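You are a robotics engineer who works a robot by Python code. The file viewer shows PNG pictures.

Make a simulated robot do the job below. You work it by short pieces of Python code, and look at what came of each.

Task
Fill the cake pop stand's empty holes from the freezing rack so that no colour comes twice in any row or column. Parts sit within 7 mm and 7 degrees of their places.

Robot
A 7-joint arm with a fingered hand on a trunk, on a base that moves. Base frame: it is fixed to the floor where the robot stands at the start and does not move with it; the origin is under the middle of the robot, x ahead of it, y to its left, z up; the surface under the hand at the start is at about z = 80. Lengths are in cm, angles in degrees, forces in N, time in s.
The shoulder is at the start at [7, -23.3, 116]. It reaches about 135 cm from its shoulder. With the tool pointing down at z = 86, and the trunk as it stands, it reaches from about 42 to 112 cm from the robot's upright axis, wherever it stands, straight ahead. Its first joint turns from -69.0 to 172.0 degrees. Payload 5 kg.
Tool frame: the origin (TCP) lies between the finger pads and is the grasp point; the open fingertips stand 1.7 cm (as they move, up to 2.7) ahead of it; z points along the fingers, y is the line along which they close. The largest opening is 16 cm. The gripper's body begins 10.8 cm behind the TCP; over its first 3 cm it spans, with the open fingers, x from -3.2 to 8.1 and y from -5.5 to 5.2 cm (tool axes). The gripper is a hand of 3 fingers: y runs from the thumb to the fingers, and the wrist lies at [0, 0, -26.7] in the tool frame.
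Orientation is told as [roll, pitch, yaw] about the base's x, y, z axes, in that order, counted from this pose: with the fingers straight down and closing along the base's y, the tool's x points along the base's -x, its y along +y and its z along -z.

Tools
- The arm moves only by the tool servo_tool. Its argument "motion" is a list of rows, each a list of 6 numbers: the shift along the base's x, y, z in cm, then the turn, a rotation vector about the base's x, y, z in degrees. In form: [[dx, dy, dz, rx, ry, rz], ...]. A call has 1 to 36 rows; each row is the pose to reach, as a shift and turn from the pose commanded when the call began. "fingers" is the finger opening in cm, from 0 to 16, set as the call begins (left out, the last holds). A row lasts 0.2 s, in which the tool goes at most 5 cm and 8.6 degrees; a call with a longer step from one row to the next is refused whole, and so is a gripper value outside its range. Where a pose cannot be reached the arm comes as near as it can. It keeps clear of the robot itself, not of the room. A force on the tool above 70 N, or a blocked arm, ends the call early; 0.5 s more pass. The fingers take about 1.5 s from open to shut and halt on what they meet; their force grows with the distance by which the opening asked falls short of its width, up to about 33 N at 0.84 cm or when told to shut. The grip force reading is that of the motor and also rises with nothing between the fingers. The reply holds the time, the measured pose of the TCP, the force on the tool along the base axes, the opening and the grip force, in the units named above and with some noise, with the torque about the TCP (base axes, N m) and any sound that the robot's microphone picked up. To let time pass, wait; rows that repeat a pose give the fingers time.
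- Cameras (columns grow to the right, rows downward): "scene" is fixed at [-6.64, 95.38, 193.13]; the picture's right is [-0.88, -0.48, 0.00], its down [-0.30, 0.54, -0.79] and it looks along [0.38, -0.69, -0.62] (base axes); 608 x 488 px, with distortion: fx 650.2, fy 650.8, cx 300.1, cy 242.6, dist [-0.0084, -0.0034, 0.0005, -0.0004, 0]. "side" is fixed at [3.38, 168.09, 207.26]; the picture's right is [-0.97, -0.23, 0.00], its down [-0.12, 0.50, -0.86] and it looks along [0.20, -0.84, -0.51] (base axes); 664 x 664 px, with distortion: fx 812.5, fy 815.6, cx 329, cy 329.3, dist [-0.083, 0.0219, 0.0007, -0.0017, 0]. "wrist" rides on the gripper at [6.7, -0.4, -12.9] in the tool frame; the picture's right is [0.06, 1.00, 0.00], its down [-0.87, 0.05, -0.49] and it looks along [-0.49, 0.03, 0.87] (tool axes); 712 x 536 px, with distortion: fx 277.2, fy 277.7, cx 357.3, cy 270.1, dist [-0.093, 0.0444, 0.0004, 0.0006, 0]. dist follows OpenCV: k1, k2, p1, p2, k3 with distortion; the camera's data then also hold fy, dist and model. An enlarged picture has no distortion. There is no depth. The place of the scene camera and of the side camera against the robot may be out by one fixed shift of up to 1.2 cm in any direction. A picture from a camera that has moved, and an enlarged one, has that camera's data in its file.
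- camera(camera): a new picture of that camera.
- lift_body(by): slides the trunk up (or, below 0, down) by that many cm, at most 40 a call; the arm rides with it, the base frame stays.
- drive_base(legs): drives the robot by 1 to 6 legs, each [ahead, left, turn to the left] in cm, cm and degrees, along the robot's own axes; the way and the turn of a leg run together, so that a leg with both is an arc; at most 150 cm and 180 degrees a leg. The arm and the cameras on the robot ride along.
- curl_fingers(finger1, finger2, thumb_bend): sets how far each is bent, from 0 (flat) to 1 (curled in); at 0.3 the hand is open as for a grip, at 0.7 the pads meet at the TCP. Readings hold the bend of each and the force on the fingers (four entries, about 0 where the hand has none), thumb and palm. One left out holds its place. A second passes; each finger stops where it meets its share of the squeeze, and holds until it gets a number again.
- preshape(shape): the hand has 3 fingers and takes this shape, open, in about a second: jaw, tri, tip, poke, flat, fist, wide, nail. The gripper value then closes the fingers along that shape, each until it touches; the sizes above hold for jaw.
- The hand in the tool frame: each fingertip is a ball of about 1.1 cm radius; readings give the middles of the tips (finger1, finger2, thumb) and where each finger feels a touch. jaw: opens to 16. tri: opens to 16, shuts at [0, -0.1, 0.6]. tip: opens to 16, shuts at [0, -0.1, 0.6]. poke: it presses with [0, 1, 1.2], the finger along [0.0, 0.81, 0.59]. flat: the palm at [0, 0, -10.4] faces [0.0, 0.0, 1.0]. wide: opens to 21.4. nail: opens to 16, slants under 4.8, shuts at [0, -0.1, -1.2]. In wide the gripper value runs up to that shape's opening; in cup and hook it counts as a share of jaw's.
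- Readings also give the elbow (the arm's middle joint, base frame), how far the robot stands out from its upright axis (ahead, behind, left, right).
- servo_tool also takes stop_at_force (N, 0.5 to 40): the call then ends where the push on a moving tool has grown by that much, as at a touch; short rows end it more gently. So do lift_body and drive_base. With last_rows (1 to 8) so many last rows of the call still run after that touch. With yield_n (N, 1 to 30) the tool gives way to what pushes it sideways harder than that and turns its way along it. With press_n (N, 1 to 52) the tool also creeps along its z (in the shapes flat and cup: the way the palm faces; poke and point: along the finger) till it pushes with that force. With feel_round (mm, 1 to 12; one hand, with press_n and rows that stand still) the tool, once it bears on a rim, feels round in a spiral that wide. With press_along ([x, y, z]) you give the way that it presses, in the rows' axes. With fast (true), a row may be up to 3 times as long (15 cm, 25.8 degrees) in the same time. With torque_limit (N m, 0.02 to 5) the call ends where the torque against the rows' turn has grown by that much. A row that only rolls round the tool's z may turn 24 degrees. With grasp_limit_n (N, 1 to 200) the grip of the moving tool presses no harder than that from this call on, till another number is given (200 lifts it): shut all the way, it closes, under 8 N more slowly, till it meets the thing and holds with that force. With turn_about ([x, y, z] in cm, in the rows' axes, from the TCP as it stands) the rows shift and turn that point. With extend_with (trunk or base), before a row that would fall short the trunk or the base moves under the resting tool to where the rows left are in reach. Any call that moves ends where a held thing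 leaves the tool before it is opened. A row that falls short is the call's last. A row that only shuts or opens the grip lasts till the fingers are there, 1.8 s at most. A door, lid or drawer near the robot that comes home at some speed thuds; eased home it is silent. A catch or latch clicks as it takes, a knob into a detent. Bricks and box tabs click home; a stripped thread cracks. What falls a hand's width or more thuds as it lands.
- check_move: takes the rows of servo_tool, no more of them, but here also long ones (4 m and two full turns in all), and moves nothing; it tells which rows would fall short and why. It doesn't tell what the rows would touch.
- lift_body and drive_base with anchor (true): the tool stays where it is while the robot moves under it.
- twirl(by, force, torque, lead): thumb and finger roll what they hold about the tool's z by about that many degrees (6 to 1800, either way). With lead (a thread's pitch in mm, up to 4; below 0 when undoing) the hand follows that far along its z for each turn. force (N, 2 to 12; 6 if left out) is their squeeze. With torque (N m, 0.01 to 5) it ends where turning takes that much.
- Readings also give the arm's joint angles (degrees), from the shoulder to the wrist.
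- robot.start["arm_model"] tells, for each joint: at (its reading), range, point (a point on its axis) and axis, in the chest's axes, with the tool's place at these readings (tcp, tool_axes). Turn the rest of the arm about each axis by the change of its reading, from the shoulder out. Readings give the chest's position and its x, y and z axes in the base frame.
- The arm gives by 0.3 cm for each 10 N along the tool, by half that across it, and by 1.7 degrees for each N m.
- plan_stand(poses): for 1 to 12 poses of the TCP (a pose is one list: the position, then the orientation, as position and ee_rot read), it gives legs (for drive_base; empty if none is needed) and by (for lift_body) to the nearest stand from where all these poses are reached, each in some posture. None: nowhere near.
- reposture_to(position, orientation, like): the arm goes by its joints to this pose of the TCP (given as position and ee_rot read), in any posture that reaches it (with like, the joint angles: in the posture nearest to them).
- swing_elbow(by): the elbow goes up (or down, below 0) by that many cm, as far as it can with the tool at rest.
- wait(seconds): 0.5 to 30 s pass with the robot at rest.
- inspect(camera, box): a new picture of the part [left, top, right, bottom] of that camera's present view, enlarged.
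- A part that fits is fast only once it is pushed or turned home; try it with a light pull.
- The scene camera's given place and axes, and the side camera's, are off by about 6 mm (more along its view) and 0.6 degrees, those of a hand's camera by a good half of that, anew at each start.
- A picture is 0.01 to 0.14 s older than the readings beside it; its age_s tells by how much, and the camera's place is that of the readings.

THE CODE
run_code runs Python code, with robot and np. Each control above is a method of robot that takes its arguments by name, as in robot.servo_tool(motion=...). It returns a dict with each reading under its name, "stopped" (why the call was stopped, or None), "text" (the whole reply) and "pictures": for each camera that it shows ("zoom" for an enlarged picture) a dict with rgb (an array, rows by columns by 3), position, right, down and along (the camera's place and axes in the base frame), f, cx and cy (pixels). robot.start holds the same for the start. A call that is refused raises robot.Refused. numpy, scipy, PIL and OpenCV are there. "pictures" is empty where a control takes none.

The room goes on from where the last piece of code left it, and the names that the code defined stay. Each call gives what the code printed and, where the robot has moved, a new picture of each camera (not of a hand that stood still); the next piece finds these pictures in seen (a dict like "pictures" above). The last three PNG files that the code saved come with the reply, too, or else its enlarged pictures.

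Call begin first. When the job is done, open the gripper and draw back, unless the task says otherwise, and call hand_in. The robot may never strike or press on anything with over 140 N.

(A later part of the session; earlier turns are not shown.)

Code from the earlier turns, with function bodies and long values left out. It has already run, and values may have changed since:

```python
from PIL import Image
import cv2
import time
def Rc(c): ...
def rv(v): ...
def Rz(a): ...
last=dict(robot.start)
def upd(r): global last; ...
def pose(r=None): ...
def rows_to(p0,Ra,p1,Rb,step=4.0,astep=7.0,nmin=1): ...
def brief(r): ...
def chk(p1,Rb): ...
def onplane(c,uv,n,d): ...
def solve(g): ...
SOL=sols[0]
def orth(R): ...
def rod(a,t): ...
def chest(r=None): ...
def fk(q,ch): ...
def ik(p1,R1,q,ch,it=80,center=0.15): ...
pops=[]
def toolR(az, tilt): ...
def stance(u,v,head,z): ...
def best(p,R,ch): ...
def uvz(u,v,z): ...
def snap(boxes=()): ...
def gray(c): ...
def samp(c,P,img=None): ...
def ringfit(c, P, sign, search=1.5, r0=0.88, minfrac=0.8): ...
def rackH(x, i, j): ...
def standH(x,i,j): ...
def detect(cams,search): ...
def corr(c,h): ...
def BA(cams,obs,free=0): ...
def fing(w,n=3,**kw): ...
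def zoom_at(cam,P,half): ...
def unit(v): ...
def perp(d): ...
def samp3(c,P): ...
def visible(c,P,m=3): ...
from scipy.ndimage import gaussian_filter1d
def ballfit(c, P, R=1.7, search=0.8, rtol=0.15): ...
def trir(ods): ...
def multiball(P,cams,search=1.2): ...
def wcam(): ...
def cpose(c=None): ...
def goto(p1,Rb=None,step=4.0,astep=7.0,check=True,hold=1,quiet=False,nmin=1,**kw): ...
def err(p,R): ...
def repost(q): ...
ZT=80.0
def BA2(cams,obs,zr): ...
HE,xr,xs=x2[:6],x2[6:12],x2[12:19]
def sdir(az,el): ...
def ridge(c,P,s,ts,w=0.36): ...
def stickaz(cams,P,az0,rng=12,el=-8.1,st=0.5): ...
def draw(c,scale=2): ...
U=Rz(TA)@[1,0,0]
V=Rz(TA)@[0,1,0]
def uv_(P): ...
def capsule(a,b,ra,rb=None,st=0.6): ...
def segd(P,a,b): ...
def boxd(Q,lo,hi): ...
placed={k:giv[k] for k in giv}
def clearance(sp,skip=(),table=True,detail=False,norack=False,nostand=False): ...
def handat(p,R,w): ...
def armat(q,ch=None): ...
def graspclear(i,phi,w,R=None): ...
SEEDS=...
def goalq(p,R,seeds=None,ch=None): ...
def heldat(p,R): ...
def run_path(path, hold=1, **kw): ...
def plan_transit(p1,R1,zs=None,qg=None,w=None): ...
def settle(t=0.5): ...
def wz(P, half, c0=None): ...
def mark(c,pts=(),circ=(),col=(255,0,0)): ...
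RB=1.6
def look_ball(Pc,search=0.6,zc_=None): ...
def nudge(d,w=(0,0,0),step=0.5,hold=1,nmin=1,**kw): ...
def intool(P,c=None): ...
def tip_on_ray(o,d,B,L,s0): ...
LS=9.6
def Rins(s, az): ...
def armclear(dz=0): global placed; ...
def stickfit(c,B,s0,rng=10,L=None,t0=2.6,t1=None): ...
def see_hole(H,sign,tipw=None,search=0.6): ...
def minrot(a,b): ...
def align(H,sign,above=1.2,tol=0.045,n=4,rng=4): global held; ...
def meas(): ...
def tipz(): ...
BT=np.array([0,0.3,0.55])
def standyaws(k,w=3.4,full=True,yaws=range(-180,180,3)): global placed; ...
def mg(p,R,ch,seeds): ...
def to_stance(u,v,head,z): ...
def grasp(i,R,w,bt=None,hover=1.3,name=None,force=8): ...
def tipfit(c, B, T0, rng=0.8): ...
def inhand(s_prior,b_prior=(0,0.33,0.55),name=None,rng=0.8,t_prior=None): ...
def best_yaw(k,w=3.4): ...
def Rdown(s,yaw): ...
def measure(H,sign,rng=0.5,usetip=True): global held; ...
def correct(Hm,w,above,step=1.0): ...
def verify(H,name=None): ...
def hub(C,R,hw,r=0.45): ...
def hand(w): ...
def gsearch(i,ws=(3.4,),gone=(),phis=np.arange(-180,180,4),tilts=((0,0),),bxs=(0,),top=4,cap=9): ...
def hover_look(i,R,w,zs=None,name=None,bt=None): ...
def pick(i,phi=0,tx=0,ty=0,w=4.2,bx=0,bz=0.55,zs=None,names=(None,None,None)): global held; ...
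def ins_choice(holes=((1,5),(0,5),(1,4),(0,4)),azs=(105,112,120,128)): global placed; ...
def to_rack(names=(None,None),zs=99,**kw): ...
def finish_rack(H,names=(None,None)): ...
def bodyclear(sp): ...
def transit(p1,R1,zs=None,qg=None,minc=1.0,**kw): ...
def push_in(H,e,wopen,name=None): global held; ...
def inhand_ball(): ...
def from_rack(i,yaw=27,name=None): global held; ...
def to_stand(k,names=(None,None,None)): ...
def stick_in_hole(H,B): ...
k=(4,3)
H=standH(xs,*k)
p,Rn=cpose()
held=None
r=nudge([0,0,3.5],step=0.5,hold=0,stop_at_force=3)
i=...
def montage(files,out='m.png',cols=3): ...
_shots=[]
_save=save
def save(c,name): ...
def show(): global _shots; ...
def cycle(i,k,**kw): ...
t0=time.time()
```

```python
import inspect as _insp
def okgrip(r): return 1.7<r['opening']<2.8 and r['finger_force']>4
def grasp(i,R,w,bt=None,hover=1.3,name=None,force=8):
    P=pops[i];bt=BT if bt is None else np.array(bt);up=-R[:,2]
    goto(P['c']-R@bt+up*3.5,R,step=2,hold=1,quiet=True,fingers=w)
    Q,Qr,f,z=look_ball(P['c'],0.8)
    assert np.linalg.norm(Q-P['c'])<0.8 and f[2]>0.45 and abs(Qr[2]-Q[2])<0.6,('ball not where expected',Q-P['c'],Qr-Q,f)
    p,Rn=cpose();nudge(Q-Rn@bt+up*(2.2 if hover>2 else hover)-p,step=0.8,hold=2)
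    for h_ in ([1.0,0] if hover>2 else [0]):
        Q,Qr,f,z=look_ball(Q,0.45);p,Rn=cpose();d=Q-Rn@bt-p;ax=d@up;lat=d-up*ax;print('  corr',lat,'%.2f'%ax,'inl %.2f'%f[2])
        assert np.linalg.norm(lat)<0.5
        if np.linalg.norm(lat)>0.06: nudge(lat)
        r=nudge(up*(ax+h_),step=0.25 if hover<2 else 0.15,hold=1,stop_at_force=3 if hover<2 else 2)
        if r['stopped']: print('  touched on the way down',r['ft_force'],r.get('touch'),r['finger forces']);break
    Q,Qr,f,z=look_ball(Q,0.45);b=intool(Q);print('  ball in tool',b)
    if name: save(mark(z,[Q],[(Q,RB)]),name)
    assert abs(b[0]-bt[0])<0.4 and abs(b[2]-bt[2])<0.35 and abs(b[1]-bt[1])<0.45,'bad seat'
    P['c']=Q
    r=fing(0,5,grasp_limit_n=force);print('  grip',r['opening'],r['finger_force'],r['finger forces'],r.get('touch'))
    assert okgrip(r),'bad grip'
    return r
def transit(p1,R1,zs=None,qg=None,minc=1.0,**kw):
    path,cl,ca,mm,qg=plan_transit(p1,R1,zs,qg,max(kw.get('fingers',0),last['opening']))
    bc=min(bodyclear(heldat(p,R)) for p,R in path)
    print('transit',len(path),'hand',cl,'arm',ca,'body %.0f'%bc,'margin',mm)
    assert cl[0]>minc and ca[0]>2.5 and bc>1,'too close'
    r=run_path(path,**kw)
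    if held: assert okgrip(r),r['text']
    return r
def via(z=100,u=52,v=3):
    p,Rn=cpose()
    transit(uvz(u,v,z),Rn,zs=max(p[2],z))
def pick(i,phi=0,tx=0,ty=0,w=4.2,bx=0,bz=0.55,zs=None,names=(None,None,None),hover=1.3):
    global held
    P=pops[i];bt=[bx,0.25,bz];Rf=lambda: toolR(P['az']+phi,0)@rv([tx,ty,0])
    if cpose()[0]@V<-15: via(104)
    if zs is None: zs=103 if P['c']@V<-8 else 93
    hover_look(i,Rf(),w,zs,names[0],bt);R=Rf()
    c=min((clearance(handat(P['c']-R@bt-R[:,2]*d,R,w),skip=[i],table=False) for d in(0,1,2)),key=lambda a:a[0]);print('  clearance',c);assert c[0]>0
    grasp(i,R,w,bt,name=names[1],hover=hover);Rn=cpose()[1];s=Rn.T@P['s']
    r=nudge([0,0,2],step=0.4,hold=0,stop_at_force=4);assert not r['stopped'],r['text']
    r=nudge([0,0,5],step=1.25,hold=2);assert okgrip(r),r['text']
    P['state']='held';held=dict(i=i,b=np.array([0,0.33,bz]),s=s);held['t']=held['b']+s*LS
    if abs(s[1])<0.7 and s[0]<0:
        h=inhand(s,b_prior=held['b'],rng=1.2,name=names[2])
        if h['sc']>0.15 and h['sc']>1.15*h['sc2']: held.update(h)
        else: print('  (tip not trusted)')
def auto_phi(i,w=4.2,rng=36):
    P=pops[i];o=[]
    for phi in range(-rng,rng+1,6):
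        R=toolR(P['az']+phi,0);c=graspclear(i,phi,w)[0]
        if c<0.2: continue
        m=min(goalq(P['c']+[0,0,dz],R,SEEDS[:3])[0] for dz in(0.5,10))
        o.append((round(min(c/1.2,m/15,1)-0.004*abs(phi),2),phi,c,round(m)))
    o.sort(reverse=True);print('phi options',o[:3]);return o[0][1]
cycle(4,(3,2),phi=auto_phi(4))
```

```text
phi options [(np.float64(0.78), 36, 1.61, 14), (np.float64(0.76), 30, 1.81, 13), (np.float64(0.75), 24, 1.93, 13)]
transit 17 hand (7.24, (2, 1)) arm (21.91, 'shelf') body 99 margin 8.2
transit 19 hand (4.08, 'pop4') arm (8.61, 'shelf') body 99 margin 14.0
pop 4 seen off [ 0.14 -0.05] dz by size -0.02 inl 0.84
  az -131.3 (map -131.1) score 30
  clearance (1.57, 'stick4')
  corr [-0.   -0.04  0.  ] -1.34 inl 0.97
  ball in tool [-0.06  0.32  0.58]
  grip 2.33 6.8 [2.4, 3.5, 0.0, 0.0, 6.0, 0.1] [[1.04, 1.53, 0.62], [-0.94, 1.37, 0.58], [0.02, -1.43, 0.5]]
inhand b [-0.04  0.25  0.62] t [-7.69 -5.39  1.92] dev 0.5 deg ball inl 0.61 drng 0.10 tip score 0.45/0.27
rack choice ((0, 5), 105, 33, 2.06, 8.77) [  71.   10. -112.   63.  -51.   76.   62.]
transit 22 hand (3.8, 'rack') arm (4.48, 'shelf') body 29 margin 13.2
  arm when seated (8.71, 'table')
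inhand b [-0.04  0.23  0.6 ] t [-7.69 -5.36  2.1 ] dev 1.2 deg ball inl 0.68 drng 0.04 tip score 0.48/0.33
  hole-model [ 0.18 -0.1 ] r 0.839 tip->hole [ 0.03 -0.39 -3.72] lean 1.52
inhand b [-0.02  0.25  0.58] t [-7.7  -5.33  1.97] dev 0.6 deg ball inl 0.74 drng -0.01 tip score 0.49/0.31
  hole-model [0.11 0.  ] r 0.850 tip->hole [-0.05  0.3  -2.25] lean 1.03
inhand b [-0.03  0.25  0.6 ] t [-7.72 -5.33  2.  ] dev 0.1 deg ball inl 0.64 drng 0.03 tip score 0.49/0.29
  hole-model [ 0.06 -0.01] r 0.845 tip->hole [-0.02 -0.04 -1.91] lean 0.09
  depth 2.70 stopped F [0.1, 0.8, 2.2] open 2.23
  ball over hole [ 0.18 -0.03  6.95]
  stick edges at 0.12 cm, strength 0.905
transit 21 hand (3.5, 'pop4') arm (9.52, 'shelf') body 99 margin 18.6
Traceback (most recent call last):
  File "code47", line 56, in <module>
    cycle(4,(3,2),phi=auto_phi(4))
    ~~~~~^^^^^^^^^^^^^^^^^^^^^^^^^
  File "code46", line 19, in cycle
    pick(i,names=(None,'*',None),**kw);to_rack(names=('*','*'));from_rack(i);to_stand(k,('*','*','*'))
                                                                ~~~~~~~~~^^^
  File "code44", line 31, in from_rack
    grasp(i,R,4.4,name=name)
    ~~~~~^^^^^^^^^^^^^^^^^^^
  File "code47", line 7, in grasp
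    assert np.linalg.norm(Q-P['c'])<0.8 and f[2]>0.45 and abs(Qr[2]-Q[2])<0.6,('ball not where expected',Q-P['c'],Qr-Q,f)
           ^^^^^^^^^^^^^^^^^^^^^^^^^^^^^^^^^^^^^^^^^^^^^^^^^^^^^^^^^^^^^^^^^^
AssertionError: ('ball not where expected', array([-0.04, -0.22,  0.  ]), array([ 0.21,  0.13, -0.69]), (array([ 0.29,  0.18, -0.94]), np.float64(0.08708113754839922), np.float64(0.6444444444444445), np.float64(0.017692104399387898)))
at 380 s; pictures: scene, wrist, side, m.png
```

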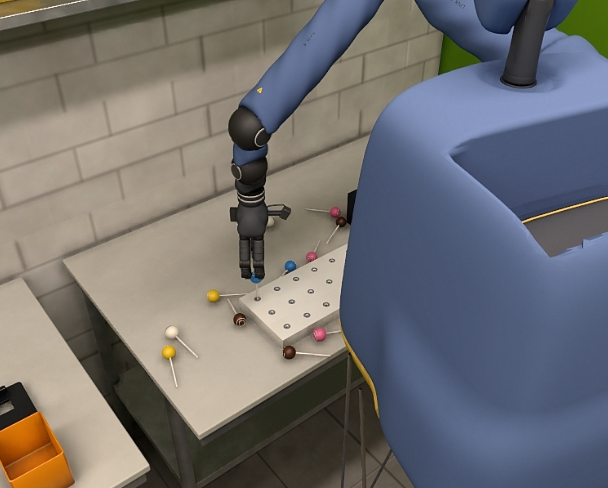

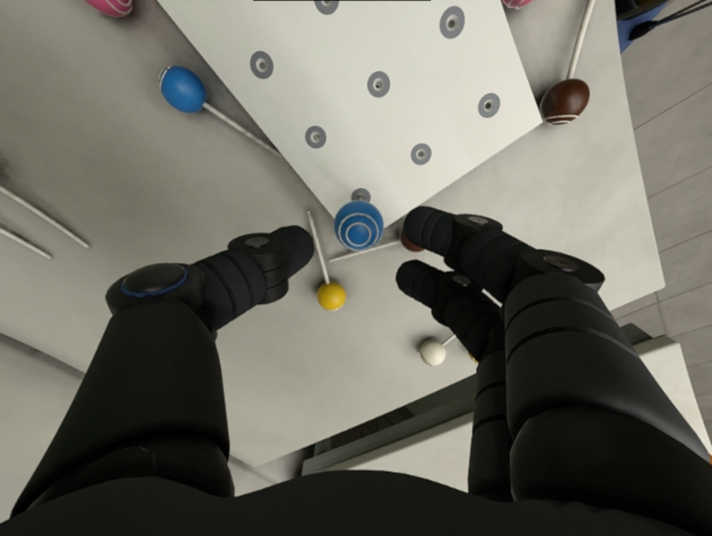

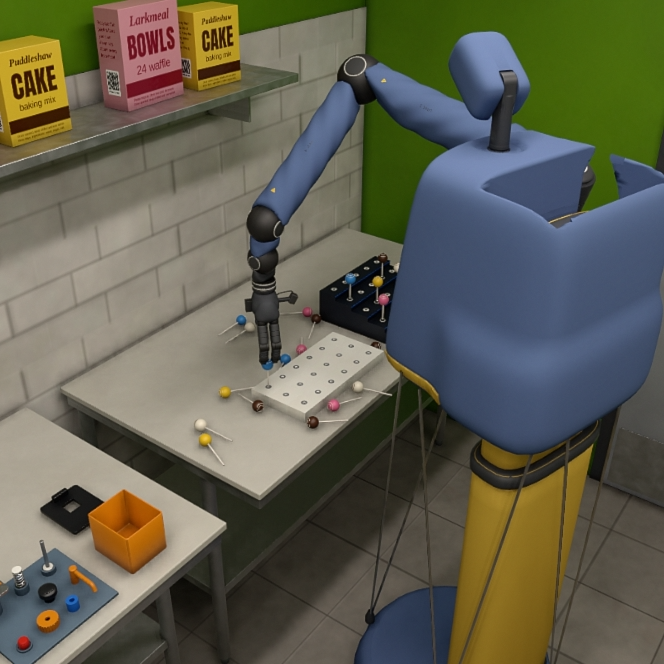

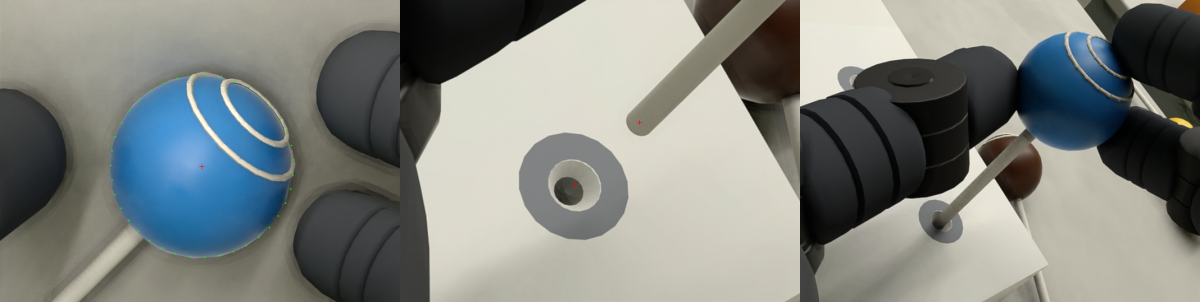

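```python
Q,Qr,f,z=look_ball(pops[4]['c'],0.8);print(Q,Qr,f)
save(mark(z,[Q],[(Q,RB)]),'a.png')
save(mark(zoom_at('scene',pops[4]['c']-[0,0,3],7),[]),'b.png')
```

```text
[58.82 -2.98 90.2 ] [59.04 -2.85 89.49] (array([ 0.29,  0.18, -0.94]), np.float64(0.08698088050815085), np.float64(0.6222222222222222), np.float64(0.016573768495826795))
at 380 s; pictures: a.png, b.png
```

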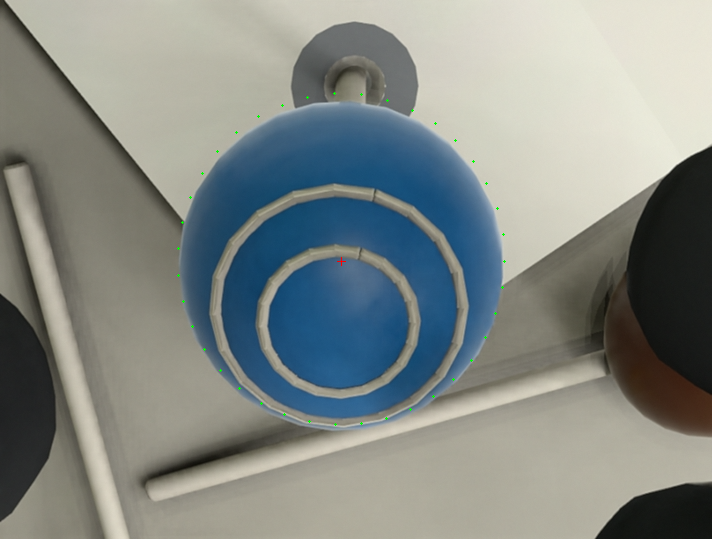

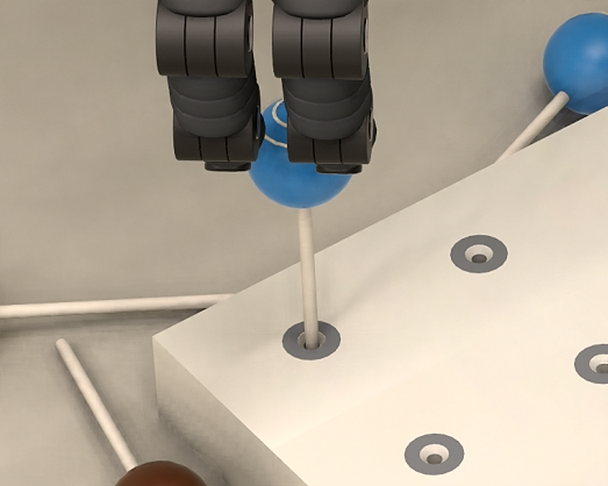

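```python
def grasp(i,R,w,bt=None,hover=1.3,name=None,force=8):
    P=pops[i];bt=BT if bt is None else np.array(bt);up=-R[:,2]
    goto(P['c']-R@bt+up*3.5,R,step=2,hold=1,quiet=True,fingers=w)
    Q,Qr,f,z=look_ball(P['c'],0.8)
    assert np.linalg.norm(Q-P['c'])<0.8 and f[2]>0.4 and abs(Qr[2]-Q[2])<1.1,('ball not where expected',Q-P['c'],Qr-Q,f)
    p,Rn=cpose();nudge(Q-Rn@bt+up*(2.2 if hover>2 else hover)-p,step=0.8,hold=2)
    for h_ in ([1.0,0] if hover>2 else [0]):
        Q,Qr,f,z=look_ball(Q,0.45);p,Rn=cpose();d=Q-Rn@bt-p;ax=d@up;lat=d-up*ax;print('  corr',lat,'%.2f'%ax,'inl %.2f'%f[2])
        assert np.linalg.norm(lat)<0.5
        if np.linalg.norm(lat)>0.06: nudge(lat)
        r=nudge(up*(ax+h_),step=0.25 if hover<2 else 0.15,hold=1,stop_at_force=3 if hover<2 else 2)
        if r['stopped']: print('  touched on the way down',r['ft_force'],r.get('touch'),r['finger forces']);break
    Q,Qr,f,z=look_ball(Q,0.45);b=intool(Q);print('  ball in tool',b)
    if name: save(mark(z,[Q],[(Q,RB)]),name)
    assert abs(b[0]-bt[0])<0.4 and abs(b[2]-bt[2])<0.35 and abs(b[1]-bt[1])<0.45,'bad seat'
    P['c']=Q
    r=fing(0,5,grasp_limit_n=force);print('  grip',r['opening'],r['finger_force'],r['finger forces'],r.get('touch'))
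    assert okgrip(r),'bad grip'
    return r
def hover_look(i,R,w,zs=None,name=None,bt=None):
    P=pops[i];bt=BT if bt is None else np.array(bt)
    transit(P['c']-R@bt-R[:,2]*6,R,zs=zs,fingers=w)
    Q,Qr,f,z=look_ball(P['c'],1.0);print('pop',i,'seen off',(Q-P['c'])[:2],'dz by size %.2f inl %.2f'%(Qr[2]-Q[2],f[2]))
    assert f[2]>0.4 and abs(Qr[2]-Q[2])<1.2
    zt=wz([Q,Q+P['s']*LS],2.2);el=np.degrees(np.arcsin(P['s'][2]))
    a,sc=stickaz([zt],Q,P['az'],rng=10,el=el,st=0.25);print('  az %.1f (map %.1f) score %.0f'%(a,P['az'],sc))
    P['c']=Q
    if sc>12: P['az']=a;P['s']=sdir(a,el)
    if name: save(mark(zt,[Q+P['s']*LS],[(Q,RB)]),name)
try: from_rack(4);to_stand((3,2),('*','*','*'))
finally: show()
```

```text
transit 4 hand (4.0, 'pop4') arm (19.18, 'shelf') body 99 margin 18.6
  corr [ 0.05 -0.05  0.  ] -1.35 inl 0.81
  ball in tool [-0.03  0.26  0.56]
  grip 2.55 8.5 [2.8, 2.8, 0.0, 0.0, 5.8, 0.0] [[0.96, 1.39, 0.58], [-1.01, 1.44, 0.63], [0.09, -1.35, 0.34]]
inhand b [-0.08  0.24  0.61] t [-0.24  0.43 10.21] dev 1.5 deg ball inl 0.56 drng 0.12 tip score 0.46/0.27
hole (3, 2) B yaw -69 clear 1.55
transit 27 hand (4.17, (3, 0)) arm (18.8, 'shelf') body 28 margin 7.3
inhand b [-0.07  0.23  0.6 ] t [-0.19  0.71 10.19] dev 1.7 deg ball inl 0.60 drng 0.06 tip score 0.48/0.30
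  hole-model [0.18 0.08] r 0.851 tip->hole [-0.03 -0.13 -5.96] lean 1.53
inhand b [-0.06  0.24  0.6 ] t [-0.2   0.74 10.18] dev 0.2 deg ball inl 0.59 drng 0.05 tip score 0.46/0.29
  hole-model [ 0.03 -0.06] r 0.851 tip->hole [-0.1   0.01 -1.35] lean 0.30
  depth 2.85 stopped F [0.0, -0.4, 0.2] open 2.58
  ball over hole [ 0.06 -0.08  6.76]
  stick edges at 0.01 cm, strength 0.349
  standing: ball off [ 0.12 -0.05] height by size 6.25 inl 0.88
at 414 s; pictures: scene, wrist, side, m.png
```

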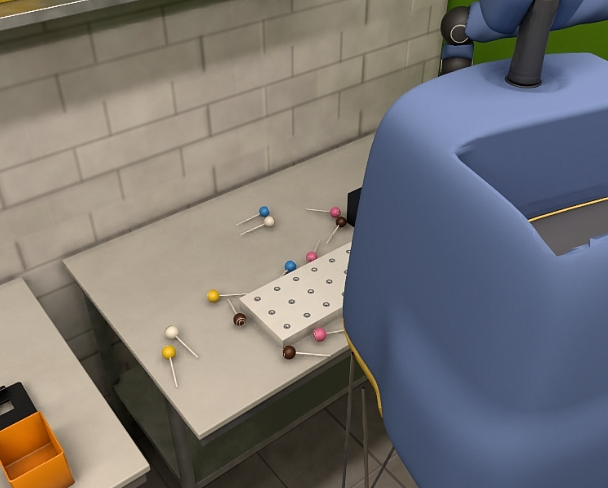

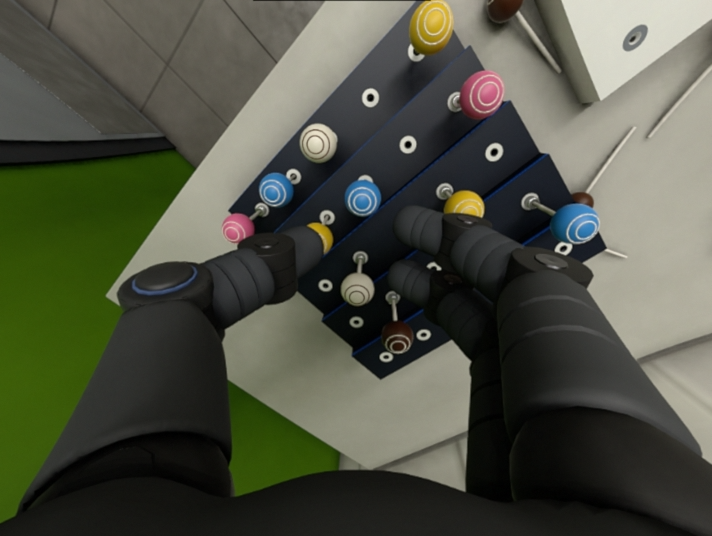

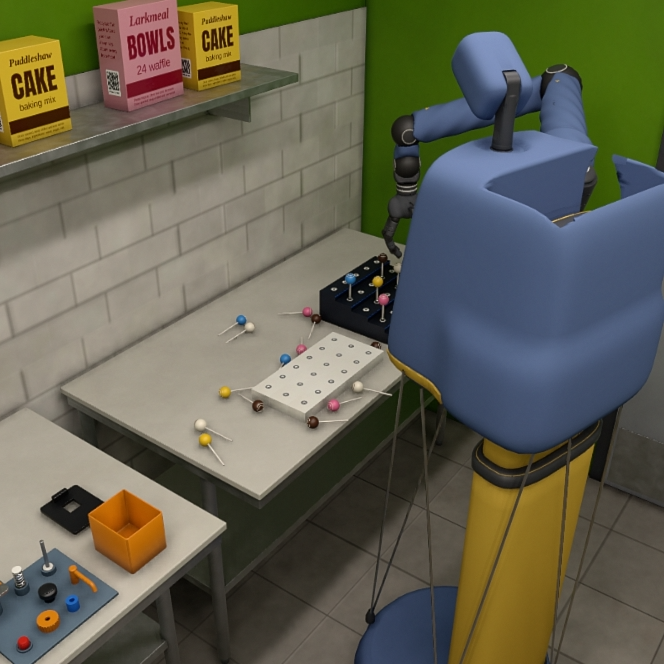

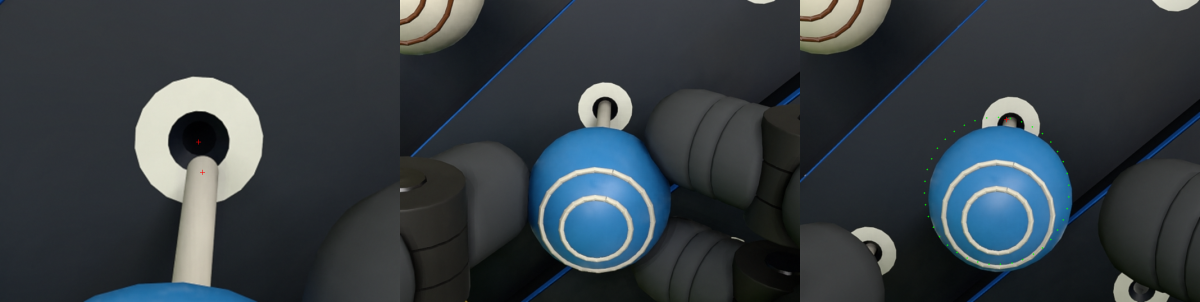

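```python
cycle(1,(3,1),phi=37,w=4.0)
```

```text
transit 15 hand (6.75, (2, 1)) arm (20.88, 'shelf') body 99 margin 9.0
transit 31 hand (4.03, 'pop1') arm (4.72, 'shelf') body 99 margin 15.3
pop 1 seen off [-0.07 -0.04] dz by size -0.06 inl 0.93
  az 58.6 (map 57.6) score 30
  clearance (1.12, 'stick0')
  corr [0.07 0.17 0.  ] -1.45 inl 0.88
  ball in tool [0.04 0.32 0.36]
  grip 2.48 8.3 [2.8, 3.1, 0.0, 0.1, 6.2, 0.0] [[1.02, 1.46, 0.52], [-0.92, 1.47, 0.58], [0.04, -1.43, 0.4]]
inhand b [0.04 0.29 0.56] t [-7.62 -5.37  1.7 ] dev 1.2 deg ball inl 0.87 drng -0.07 tip score 0.45/0.20
rack choice ((0, 5), 105, 32, 1.86, 8.25) [  70.    9. -113.   62.  -50.   77.   62.]
transit 33 hand (3.8, 'rack') arm (-0.3, 'shelf') body 29 margin 14.0
Traceback (most recent call last):
  File "code50", line 1, in <module>
    cycle(1,(3,1),phi=37,w=4.0)
    ~~~~~^^^^^^^^^^^^^^^^^^^^^^
  File "code46", line 19, in cycle
    pick(i,names=(None,'*',None),**kw);to_rack(names=('*','*'));from_rack(i);to_stand(k,('*','*','*'))
                                       ~~~~~~~^^^^^^^^^^^^^^^^^
  File "code42", line 41, in to_rack
    transit(p1,Ri,zs=zs,qg=ik(p1,Ri,q,chest())[0]);c=armclear(-6.6);print('  arm when seated',c);assert c[0]>2.5
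    ~~~~~~~^^^^^^^^^^^^^^^^^^^^^^^^^^^^^^^^^^^^^^^
  File "code47", line 26, in transit
    assert cl[0]>minc and ca[0]>2.5 and bc>1,'too close'
           ^^^^^^^^^^^^^^^^^^^^^^^^^^^^^^^^^
AssertionError: too close
at 434 s; pictures: scene, wrist, side, m.png
```

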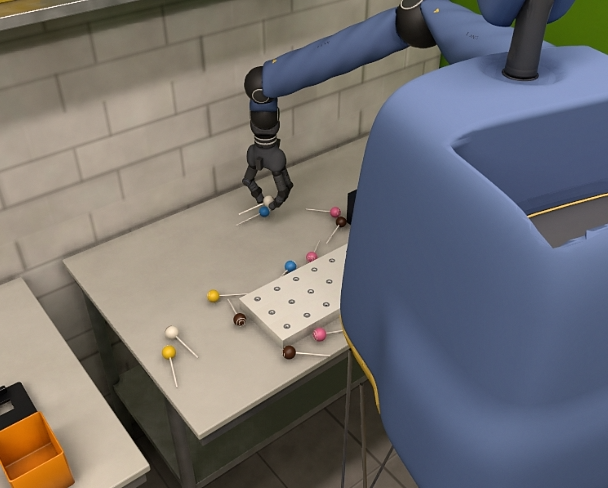

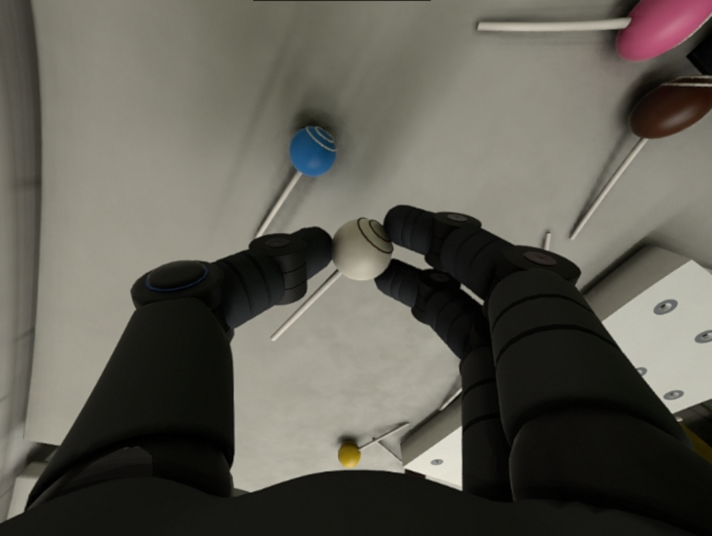

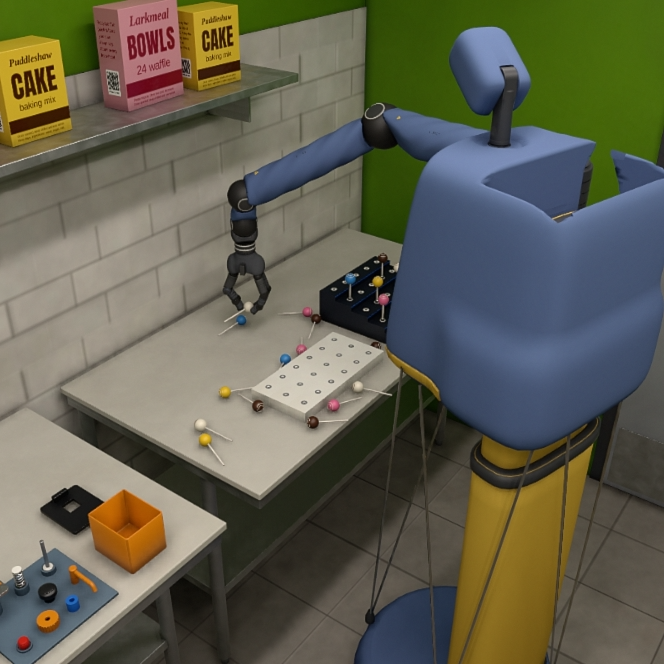

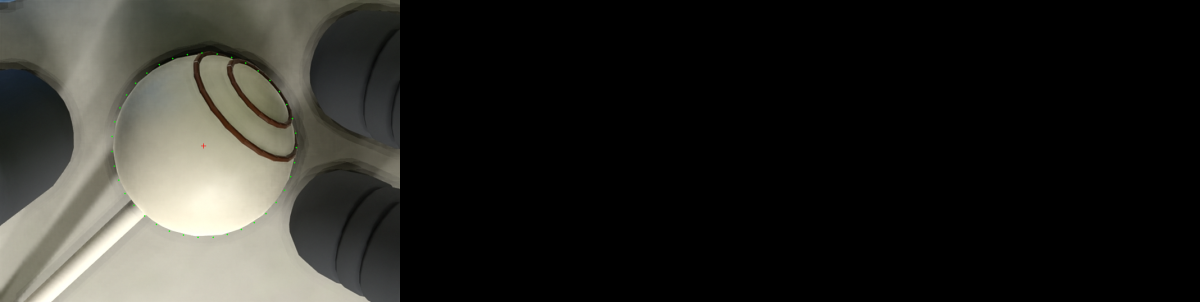

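```python
def draw_back():
    p,Rn=cpose()
    if p@U>64:
        z=max(p[2],91);transit(uvz(56,np.clip(p@V,3,25),z),Rn,zs=z)
def rest(i,k):
    try: draw_back();to_rack(names=('*','*'));from_rack(i);to_stand(k,('*','*','*'))
    finally: show()
def cycle(i,k,**kw):
    try: pick(i,names=(None,'*',None),**kw)
    except BaseException: show();raise
    rest(i,k)
rest(1,(3,1))
```

```text
transit 11 hand (5.64, 'rack') arm (6.18, 'shelf') body 31 margin 15.9
rack choice ((0, 5), 105, 32, 1.86, 8.25) [  70.    9. -113.   62.  -49.   78.   62.]
transit 31 hand (3.8, 'rack') arm (10.59, 'shelf') body 29 margin 16.9
  arm when seated (8.32, 'table')
inhand b [0.02 0.28 0.57] t [-7.63 -5.32  2.04] dev 1.9 deg ball inl 0.61 drng -0.06 tip score 0.48/0.26
  hole-model [-0.03  0.2 ] r 0.855 tip->hole [ 0.36 -0.12 -4.2 ] lean 2.59
inhand b [0.02 0.29 0.58] t [-7.64 -5.33  2.03] dev 0.1 deg ball inl 0.63 drng -0.05 tip score 0.50/0.30
  hole-model [ 0.01 -0.06] r 0.847 tip->hole [-0.02 -0.14 -1.79] lean 0.52
  depth 2.74 stopped F [0.1, -0.3, 1.3] open 2.54
  ball over hole [0.05 0.16 6.86]
  stick edges at 0.05 cm, strength 1.159
transit 21 hand (3.45, 'pop1') arm (9.4, 'shelf') body 99 margin 18.5
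  corr [0.14 0.02 0.  ] -1.34 inl 0.79
  ball in tool [0.06 0.35 0.6 ]
  grip 2.37 5.7 [2.8, 2.2, 0.1, 0.0, 5.0, 0.1] [[1.08, 1.62, 0.57], [-0.94, 1.62, 0.59], [-0.03, -1.24, 0.52]]
inhand b [-0.    0.41  0.63] t [-0.05  0.08 10.22] dev 2.0 deg ball inl 0.59 drng 0.11 tip score 0.43/0.22
hole (3, 1) W yaw 30 clear 0.61
transit 25 hand (4.02, (3, 0)) arm (19.01, 'shelf') body 28 margin 9.3
inhand b [-0.04  0.3   0.77] t [-0.1   0.39 10.37] dev 2.5 deg ball inl 0.78 drng 0.34 tip score 0.46/0.29
  hole-model [0.14 0.05] r 0.852 tip->hole [ 0.13 -0.04 -5.85] lean 2.28
inhand b [-0.05  0.34  0.78] t [-0.19  0.38 10.38] dev 0.6 deg ball inl 0.72 drng 0.37 tip score 0.40/0.25
  hole-model [0.03 0.01] r 0.849 tip->hole [-0.16 -0.04 -1.25] lean 0.85
  depth 2.81 no stop F [0.6, -0.1, 0.9] open 2.35
  ball over hole [-0.03  0.13  6.68]
  stick edges at -0.03 cm, strength 0.996
  standing: ball off [-0.06  0.22] height by size 6.86 inl 0.98
at 495 s; pictures: scene, wrist, side, m.png
```

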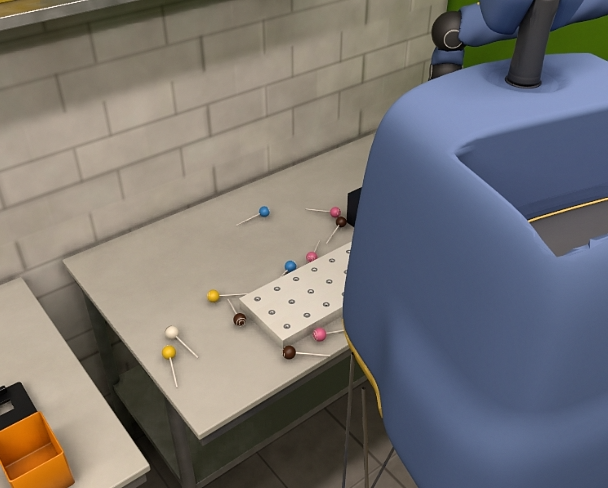

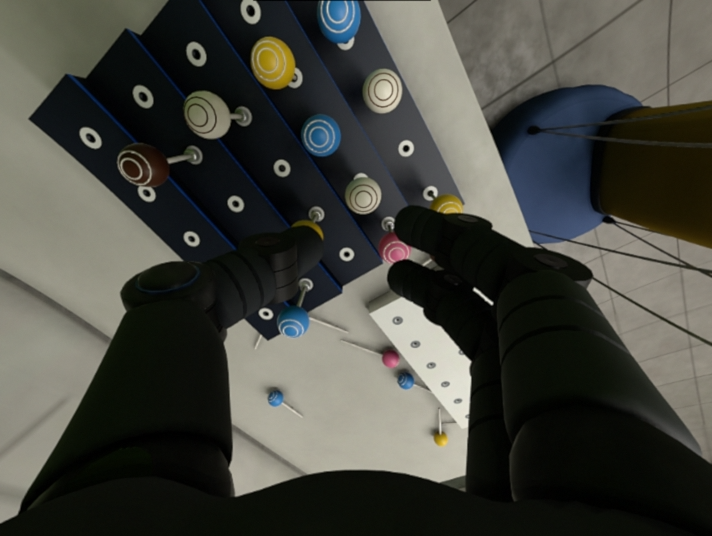

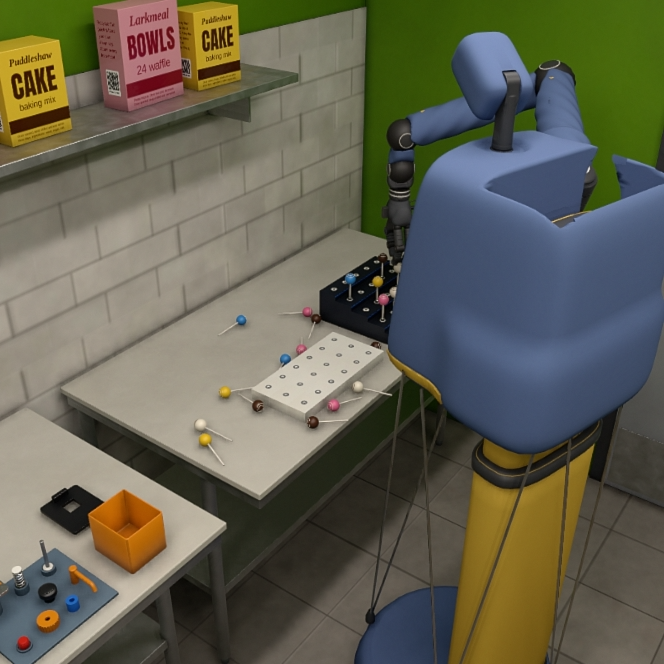

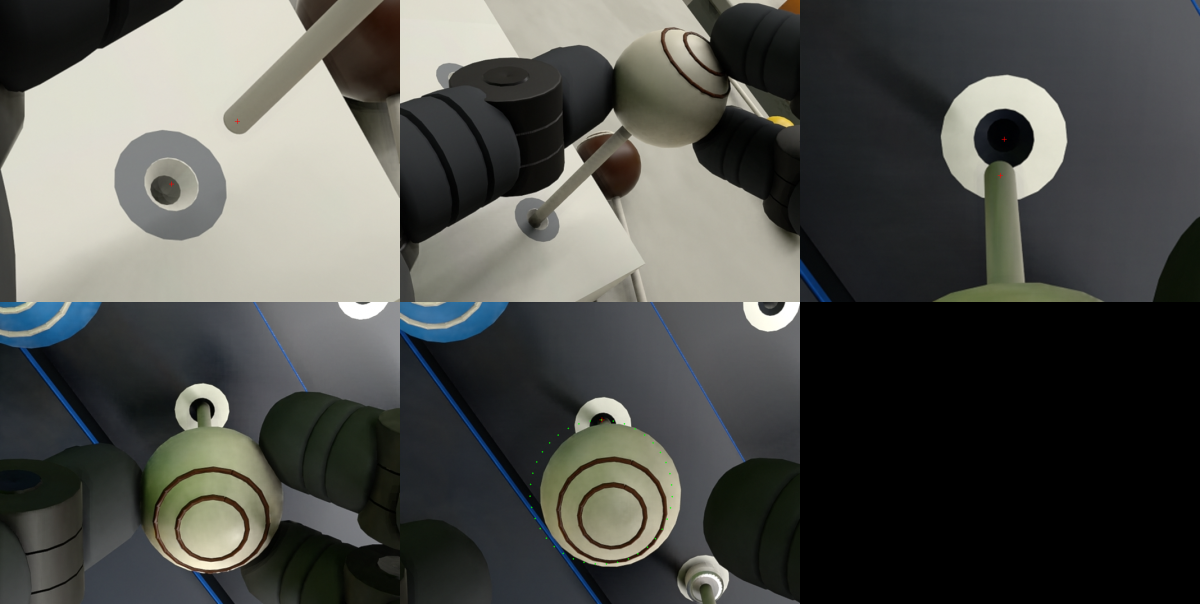

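```python
cycle(0,(2,4),phi=0,zs=90)
```

```text
transit 13 hand (7.42, (2, 1)) arm (22.17, 'shelf') body 99 margin 11.4
transit 15 hand (4.08, 'pop0') arm (5.55, 'shelf') body 99 margin 13.8
pop 0 seen off [ 0.1  -0.11] dz by size 0.03 inl 0.99
  az 60.9 (map 59.3) score 30
  clearance (1.62, 'stick0')
  corr [-0.   -0.07  0.  ] -1.29 inl 0.98
  ball in tool [-0.08  0.22  0.69]
  grip 2.22 7.9 [3.2, 3.9, 0.0, 0.1, 7.4, 0.0] [[1.01, 1.59, 0.55], [-0.99, 1.73, 0.68], [0.04, -1.15, 0.44]]
inhand b [-0.05  0.46  0.54] t [-9.54  0.17  2.  ] dev 1.8 deg ball inl 0.67 drng -0.01 tip score 0.43/0.23
transit 12 hand (5.62, 'rack') arm (5.1, 'shelf') body 31 margin 14.6
rack choice ((0, 4), 105, 30, 4.55, 9.39) [  72.   12. -116.   63.  -54.   78.   90.]
transit 31 hand (3.8, 'rack') arm (10.28, 'shelf') body 29 margin 16.9
  arm when seated (8.71, (0, 0))
inhand b [-0.14  0.43  0.65] t [-9.62  0.17  2.13] dev 0.3 deg ball inl 0.60 drng 0.21 tip score 0.50/0.24
  hole-model [ 0.16 -0.14] r 0.841 tip->hole [ 0.07 -0.27 -3.78] lean 0.56
inhand b [-0.14  0.43  0.65] t [-9.62  0.17  2.14] dev 0.1 deg ball inl 0.56 drng 0.21 tip score 0.50/0.32
  hole-model [ 0.13 -0.08] r 0.846 tip->hole [ 0.02  0.02 -1.96] lean 0.58
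  depth 2.62 stopped F [-0.9, 0.2, -1.0] open 2.17
  ball over hole [-0.03 -0.03  6.96]
  stick edges at 0.04 cm, strength 0.808
transit 25 hand (4.14, 'pop0') arm (8.95, 'shelf') body 99 margin 18.5
  corr [-0.09 -0.02  0.  ] -1.39 inl 0.76
  ball in tool [-0.03  0.28  0.47]
  grip 2.35 7.9 [3.0, 3.3, 0.0, 0.0, 6.5, 0.0] [[1.04, 1.42, 0.67], [-1.01, 1.39, 0.55], [-0.06, -1.53, 0.51]]
inhand b [-0.11  0.18  0.65] t [-0.17  0.38 10.25] dev 1.2 deg ball inl 0.56 drng 0.22 tip score 0.46/0.26
hole (2, 4) B yaw 51 clear 1.63
transit 29 hand (3.97, (2, 3)) arm (18.79, 'shelf') body 29 margin 7.4
inhand b [-0.1   0.19  0.57] t [-0.29  0.34 10.17] dev 0.9 deg ball inl 0.56 drng 0.04 tip score 0.47/0.27
  hole-model [0.04 0.17] r 0.853 tip->hole [ 0.07 -0.02 -6.02] lean 0.65
inhand b [-0.1   0.18  0.57] t [-0.3   0.35 10.17] dev 0.1 deg ball inl 0.62 drng 0.04 tip score 0.38/0.24
  hole-model [0.01 0.07] r 0.850 tip->hole [-0.02 -0.1  -1.28] lean 0.74
  depth 2.71 stopped F [-0.6, 0.0, -0.3] open 2.21
  ball over hole [-0.06 -0.12  6.87]
  stick edges at 0.02 cm, strength 0.869
  standing: ball off [-0.35 -0.1 ] height by size 6.73 inl 0.97
at 576 s; pictures: scene, wrist, side, m.png
```

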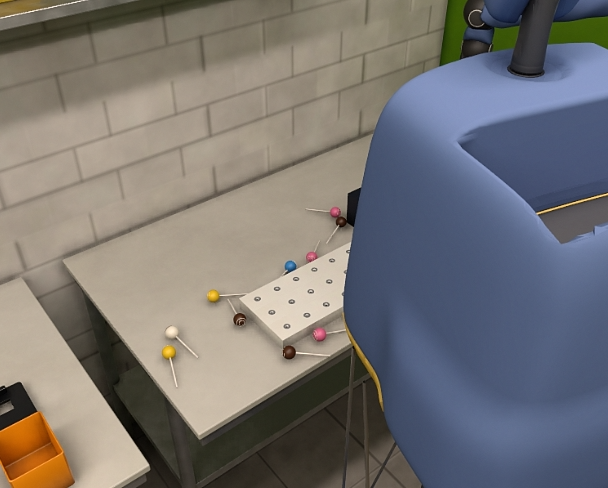

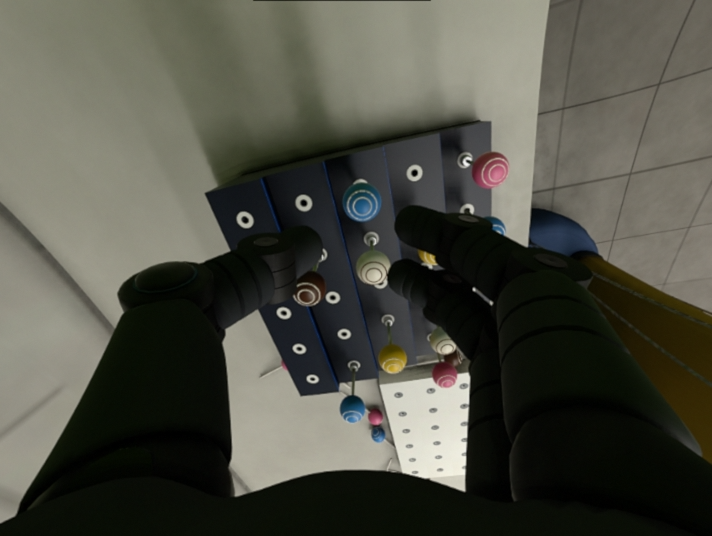

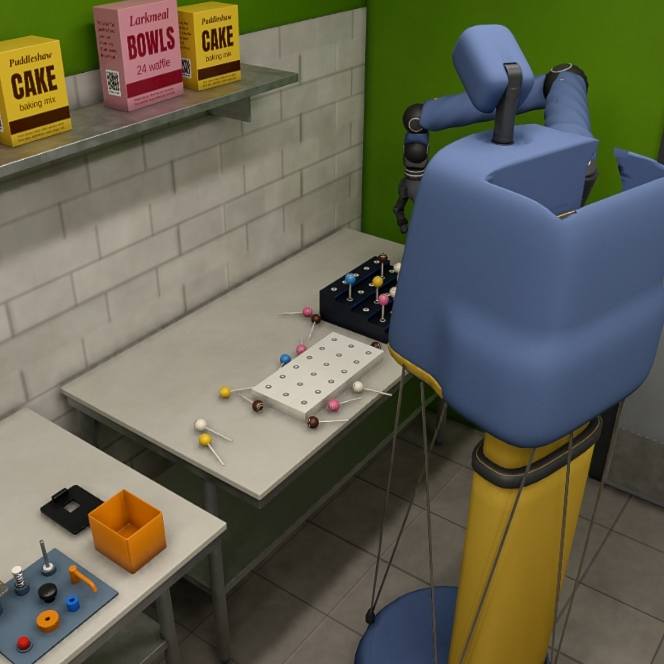

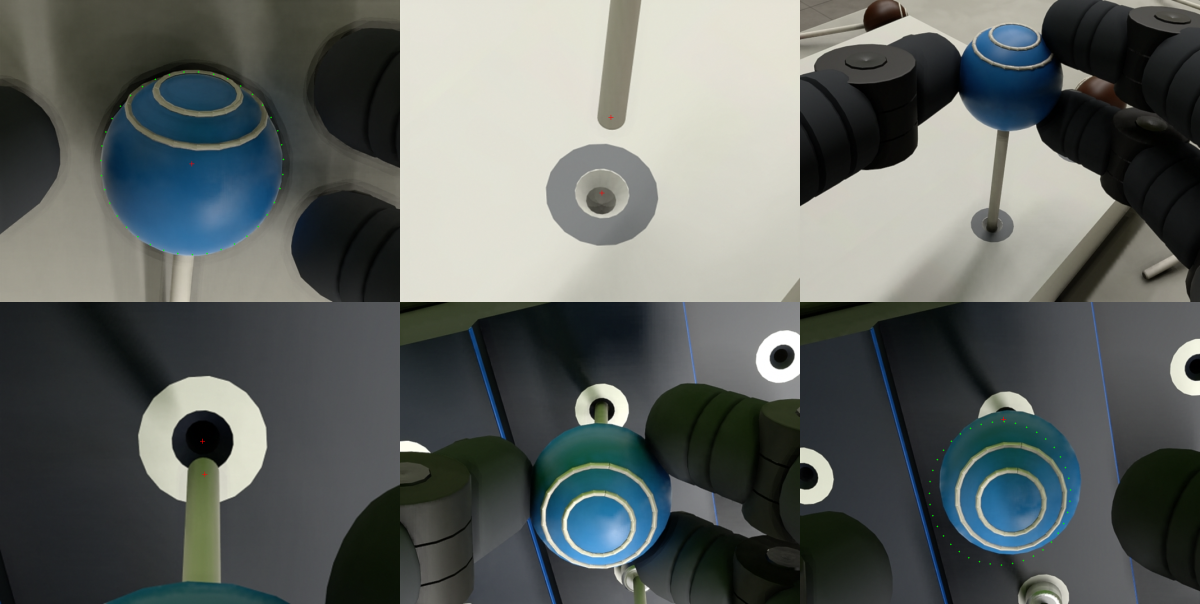

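```python
def lay_down(u=71,v=4,azs=(67,40,100,10),zs=None,name='*'):
    global held
    i=held['i'];p,Rn=cpose();sw=Rn@held['s'];az0=np.degrees(np.arctan2(sw[1],sw[0]));B=uvz(u,v,ZT+RB);o=[]
    el0=np.degrees(np.arcsin(sw[2]));fix=rv(np.cross(sdir(az0,0),[0,0,1.])*(-8.4-el0)) if el0<-10 else np.eye(3)
    for az in azs:
        R=Rz(az-az0)@fix@Rn;m,q=goalq(B-R@held['b'],R,SEEDS[:3])
        if q is not None: o.append((min(m,13)-0.01*abs(q[6]-last['joint angles'][6]),az,R))
    m,az,R=max(o,key=lambda a:a[0]);print('lay down with stick az',az,'margin %.0f'%m)
    transit(B-R@held['b']+[0,0,3],R,zs=zs or max(p[2],90))
    b=inhand_ball();p,Rn=cpose();drop=(p+Rn@b)[2]-(ZT+RB);print('  ball in tool',b,'drop %.2f'%drop)
    nudge([0,0,-(drop-0.9)],step=0.7,hold=1)
    r=nudge([0,0,-1.2],step=0.1,hold=0,stop_at_force=1.8);p,Rn=cpose();Bw=p+Rn@b;print('  down at ball z %.2f'%Bw[2],'stopped' if r['stopped'] else 'no stop',r['ft_force'])
    assert Bw[2]<ZT+RB+0.3
    fing(4.2,5);sw=Rn@held['s'];held=None;P=pops[i]
    P.update(state='table',c=np.r_[Bw[:2],ZT+RB],az=float(np.degrees(np.arctan2(sw[1],sw[0]))));P['s']=sdir(P['az'],-8.4)
    r=nudge([0,0,3],step=0.5,hold=0,stop_at_force=3);assert not r['stopped'],r['text']
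    nudge([0,0,3],step=1.5,hold=2)
    Q,Qr,f,z=look_ball(P['c'],1.2);print('  lies off',(Q-P['c'])[:2],'inl %.2f'%f[2]);P['c']=Q
    if name: save(mark(wz([Q,Q+P['s']*LS],2.2),[Q+P['s']*LS],[(Q,RB)]),name)
g=gsearch(2,ws=(3.6,4.0),bxs=(-0.25,0,0.25),phis=np.r_[np.arange(-44,-20,3),np.arange(144,190,3)]);print(g)
def pickg(i,g,**kw):
    c,_,phi,tx,ty,w,bx,bz=g;pick(i,phi=phi,tx=tx,ty=ty,w=w,bx=bx,bz=bz,names=('*','*',None),hover=3,**kw)
try:
    pickg(2,g[0],zs=101)
finally: show()
```

```text
[(1.5, 'pop3', 162, 0, 0, 4.0, -0.25, 0.55), (0.4, 'stick2', -29, 0, 0, 4.0, 0.25, 0.55), (0.28, 'pop3', 183, 0, 0, 4.0, -0.25, 0.55)]
transit 19 hand (5.75, (1, 3)) arm (19.94, 'shelf') body 99 margin 9.9
transit 26 hand (1.57, 'step0') arm (2.89, 'shelf') body 99 margin 16.1
pop 2 seen off [ 0.32 -0.14] dz by size -0.09 inl 0.74
  az 6.1 (map 5.2) score 30
  clearance (1.79, 'stick2')
  corr [-0.18 -0.01 -0.  ] -2.41 inl 0.56
  corr [ 0.14  0.05 -0.  ] -0.87 inl 0.79
  ball in tool [-0.28  0.28  0.53]
  grip 2.12 5.8 [2.2, 4.1, 0.1, 0.1, 6.1, 0.0] [[0.94, 1.34, 0.65], [-1.03, 1.54, 0.58], [-0.08, -1.4, 0.48]]
at 598 s; pictures: scene, wrist, side, m.png
```

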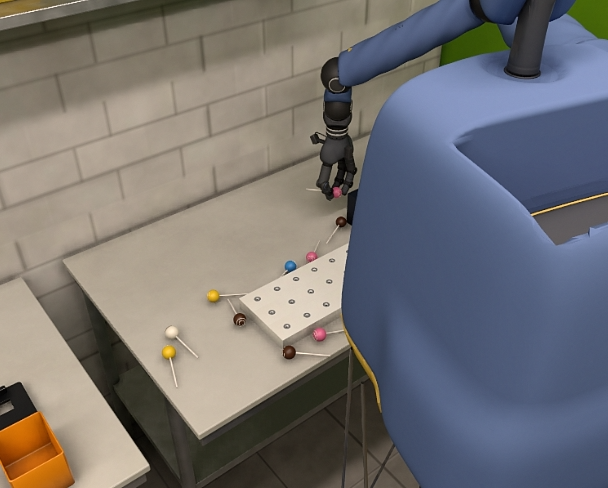

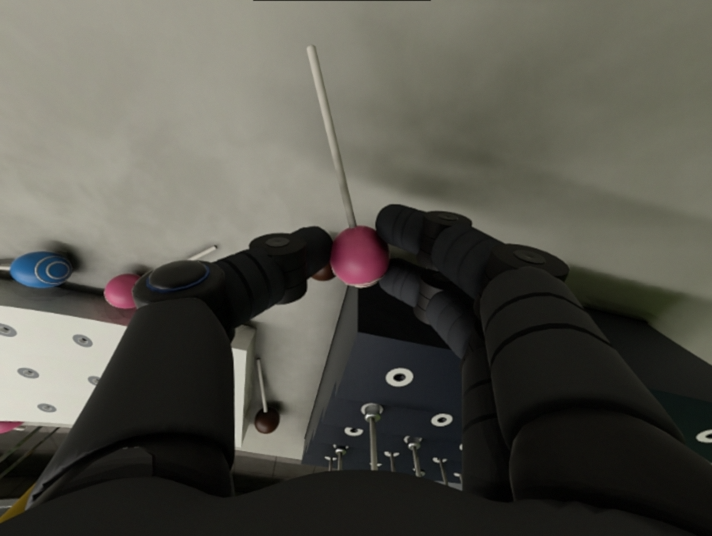

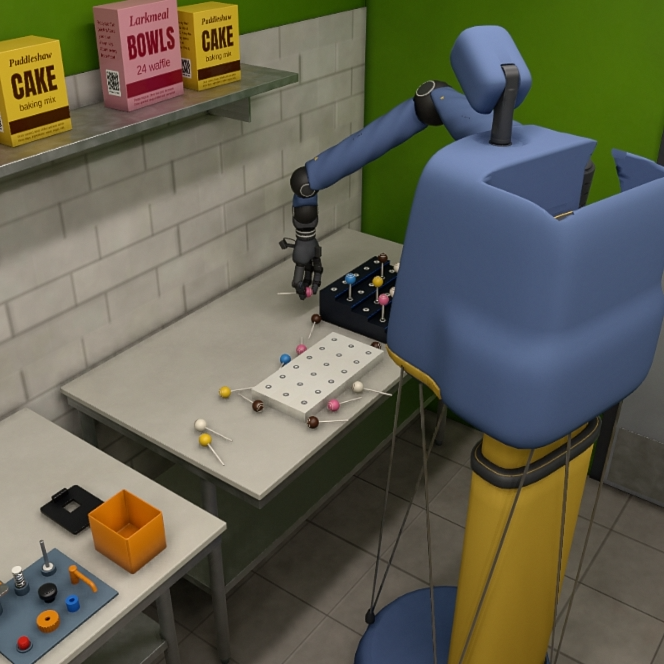

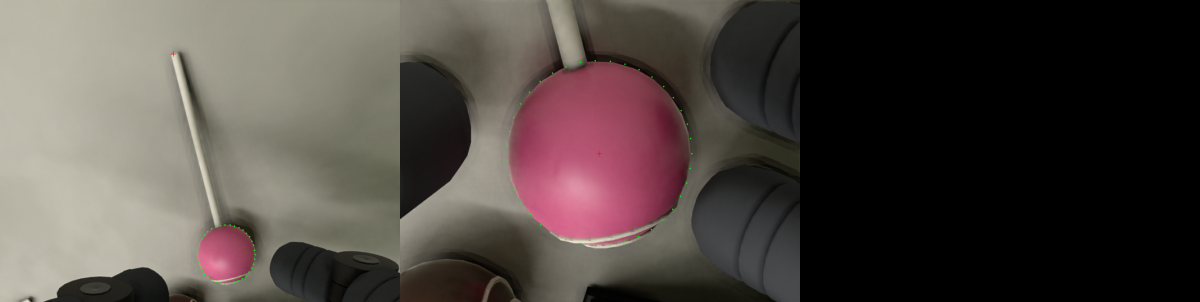

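```python
p,Rn=cpose();transit(uvz(70,-5,90),Rn,zs=p[2]+0.5,minc=1.0)
try: lay_down(u=70,v=2,azs=(67,40,10,-23))
finally: show()
```

```text
transit 7 hand (1.43, 'step0') arm (10.82, 'shelf') body 47 margin 20.6
lay down with stick az 10 margin 13
transit 5 hand (2.96, 'table') arm (11.91, 'shelf') body 45 margin 20.8
  ball in tool [-0.37  0.2   0.58] drop 3.12
  down at ball z 81.57 stopped [-0.2, 0.7, 2.4]
  lies off [0.12 0.07] inl 0.74
at 611 s; pictures: scene, wrist, side, m.png
```

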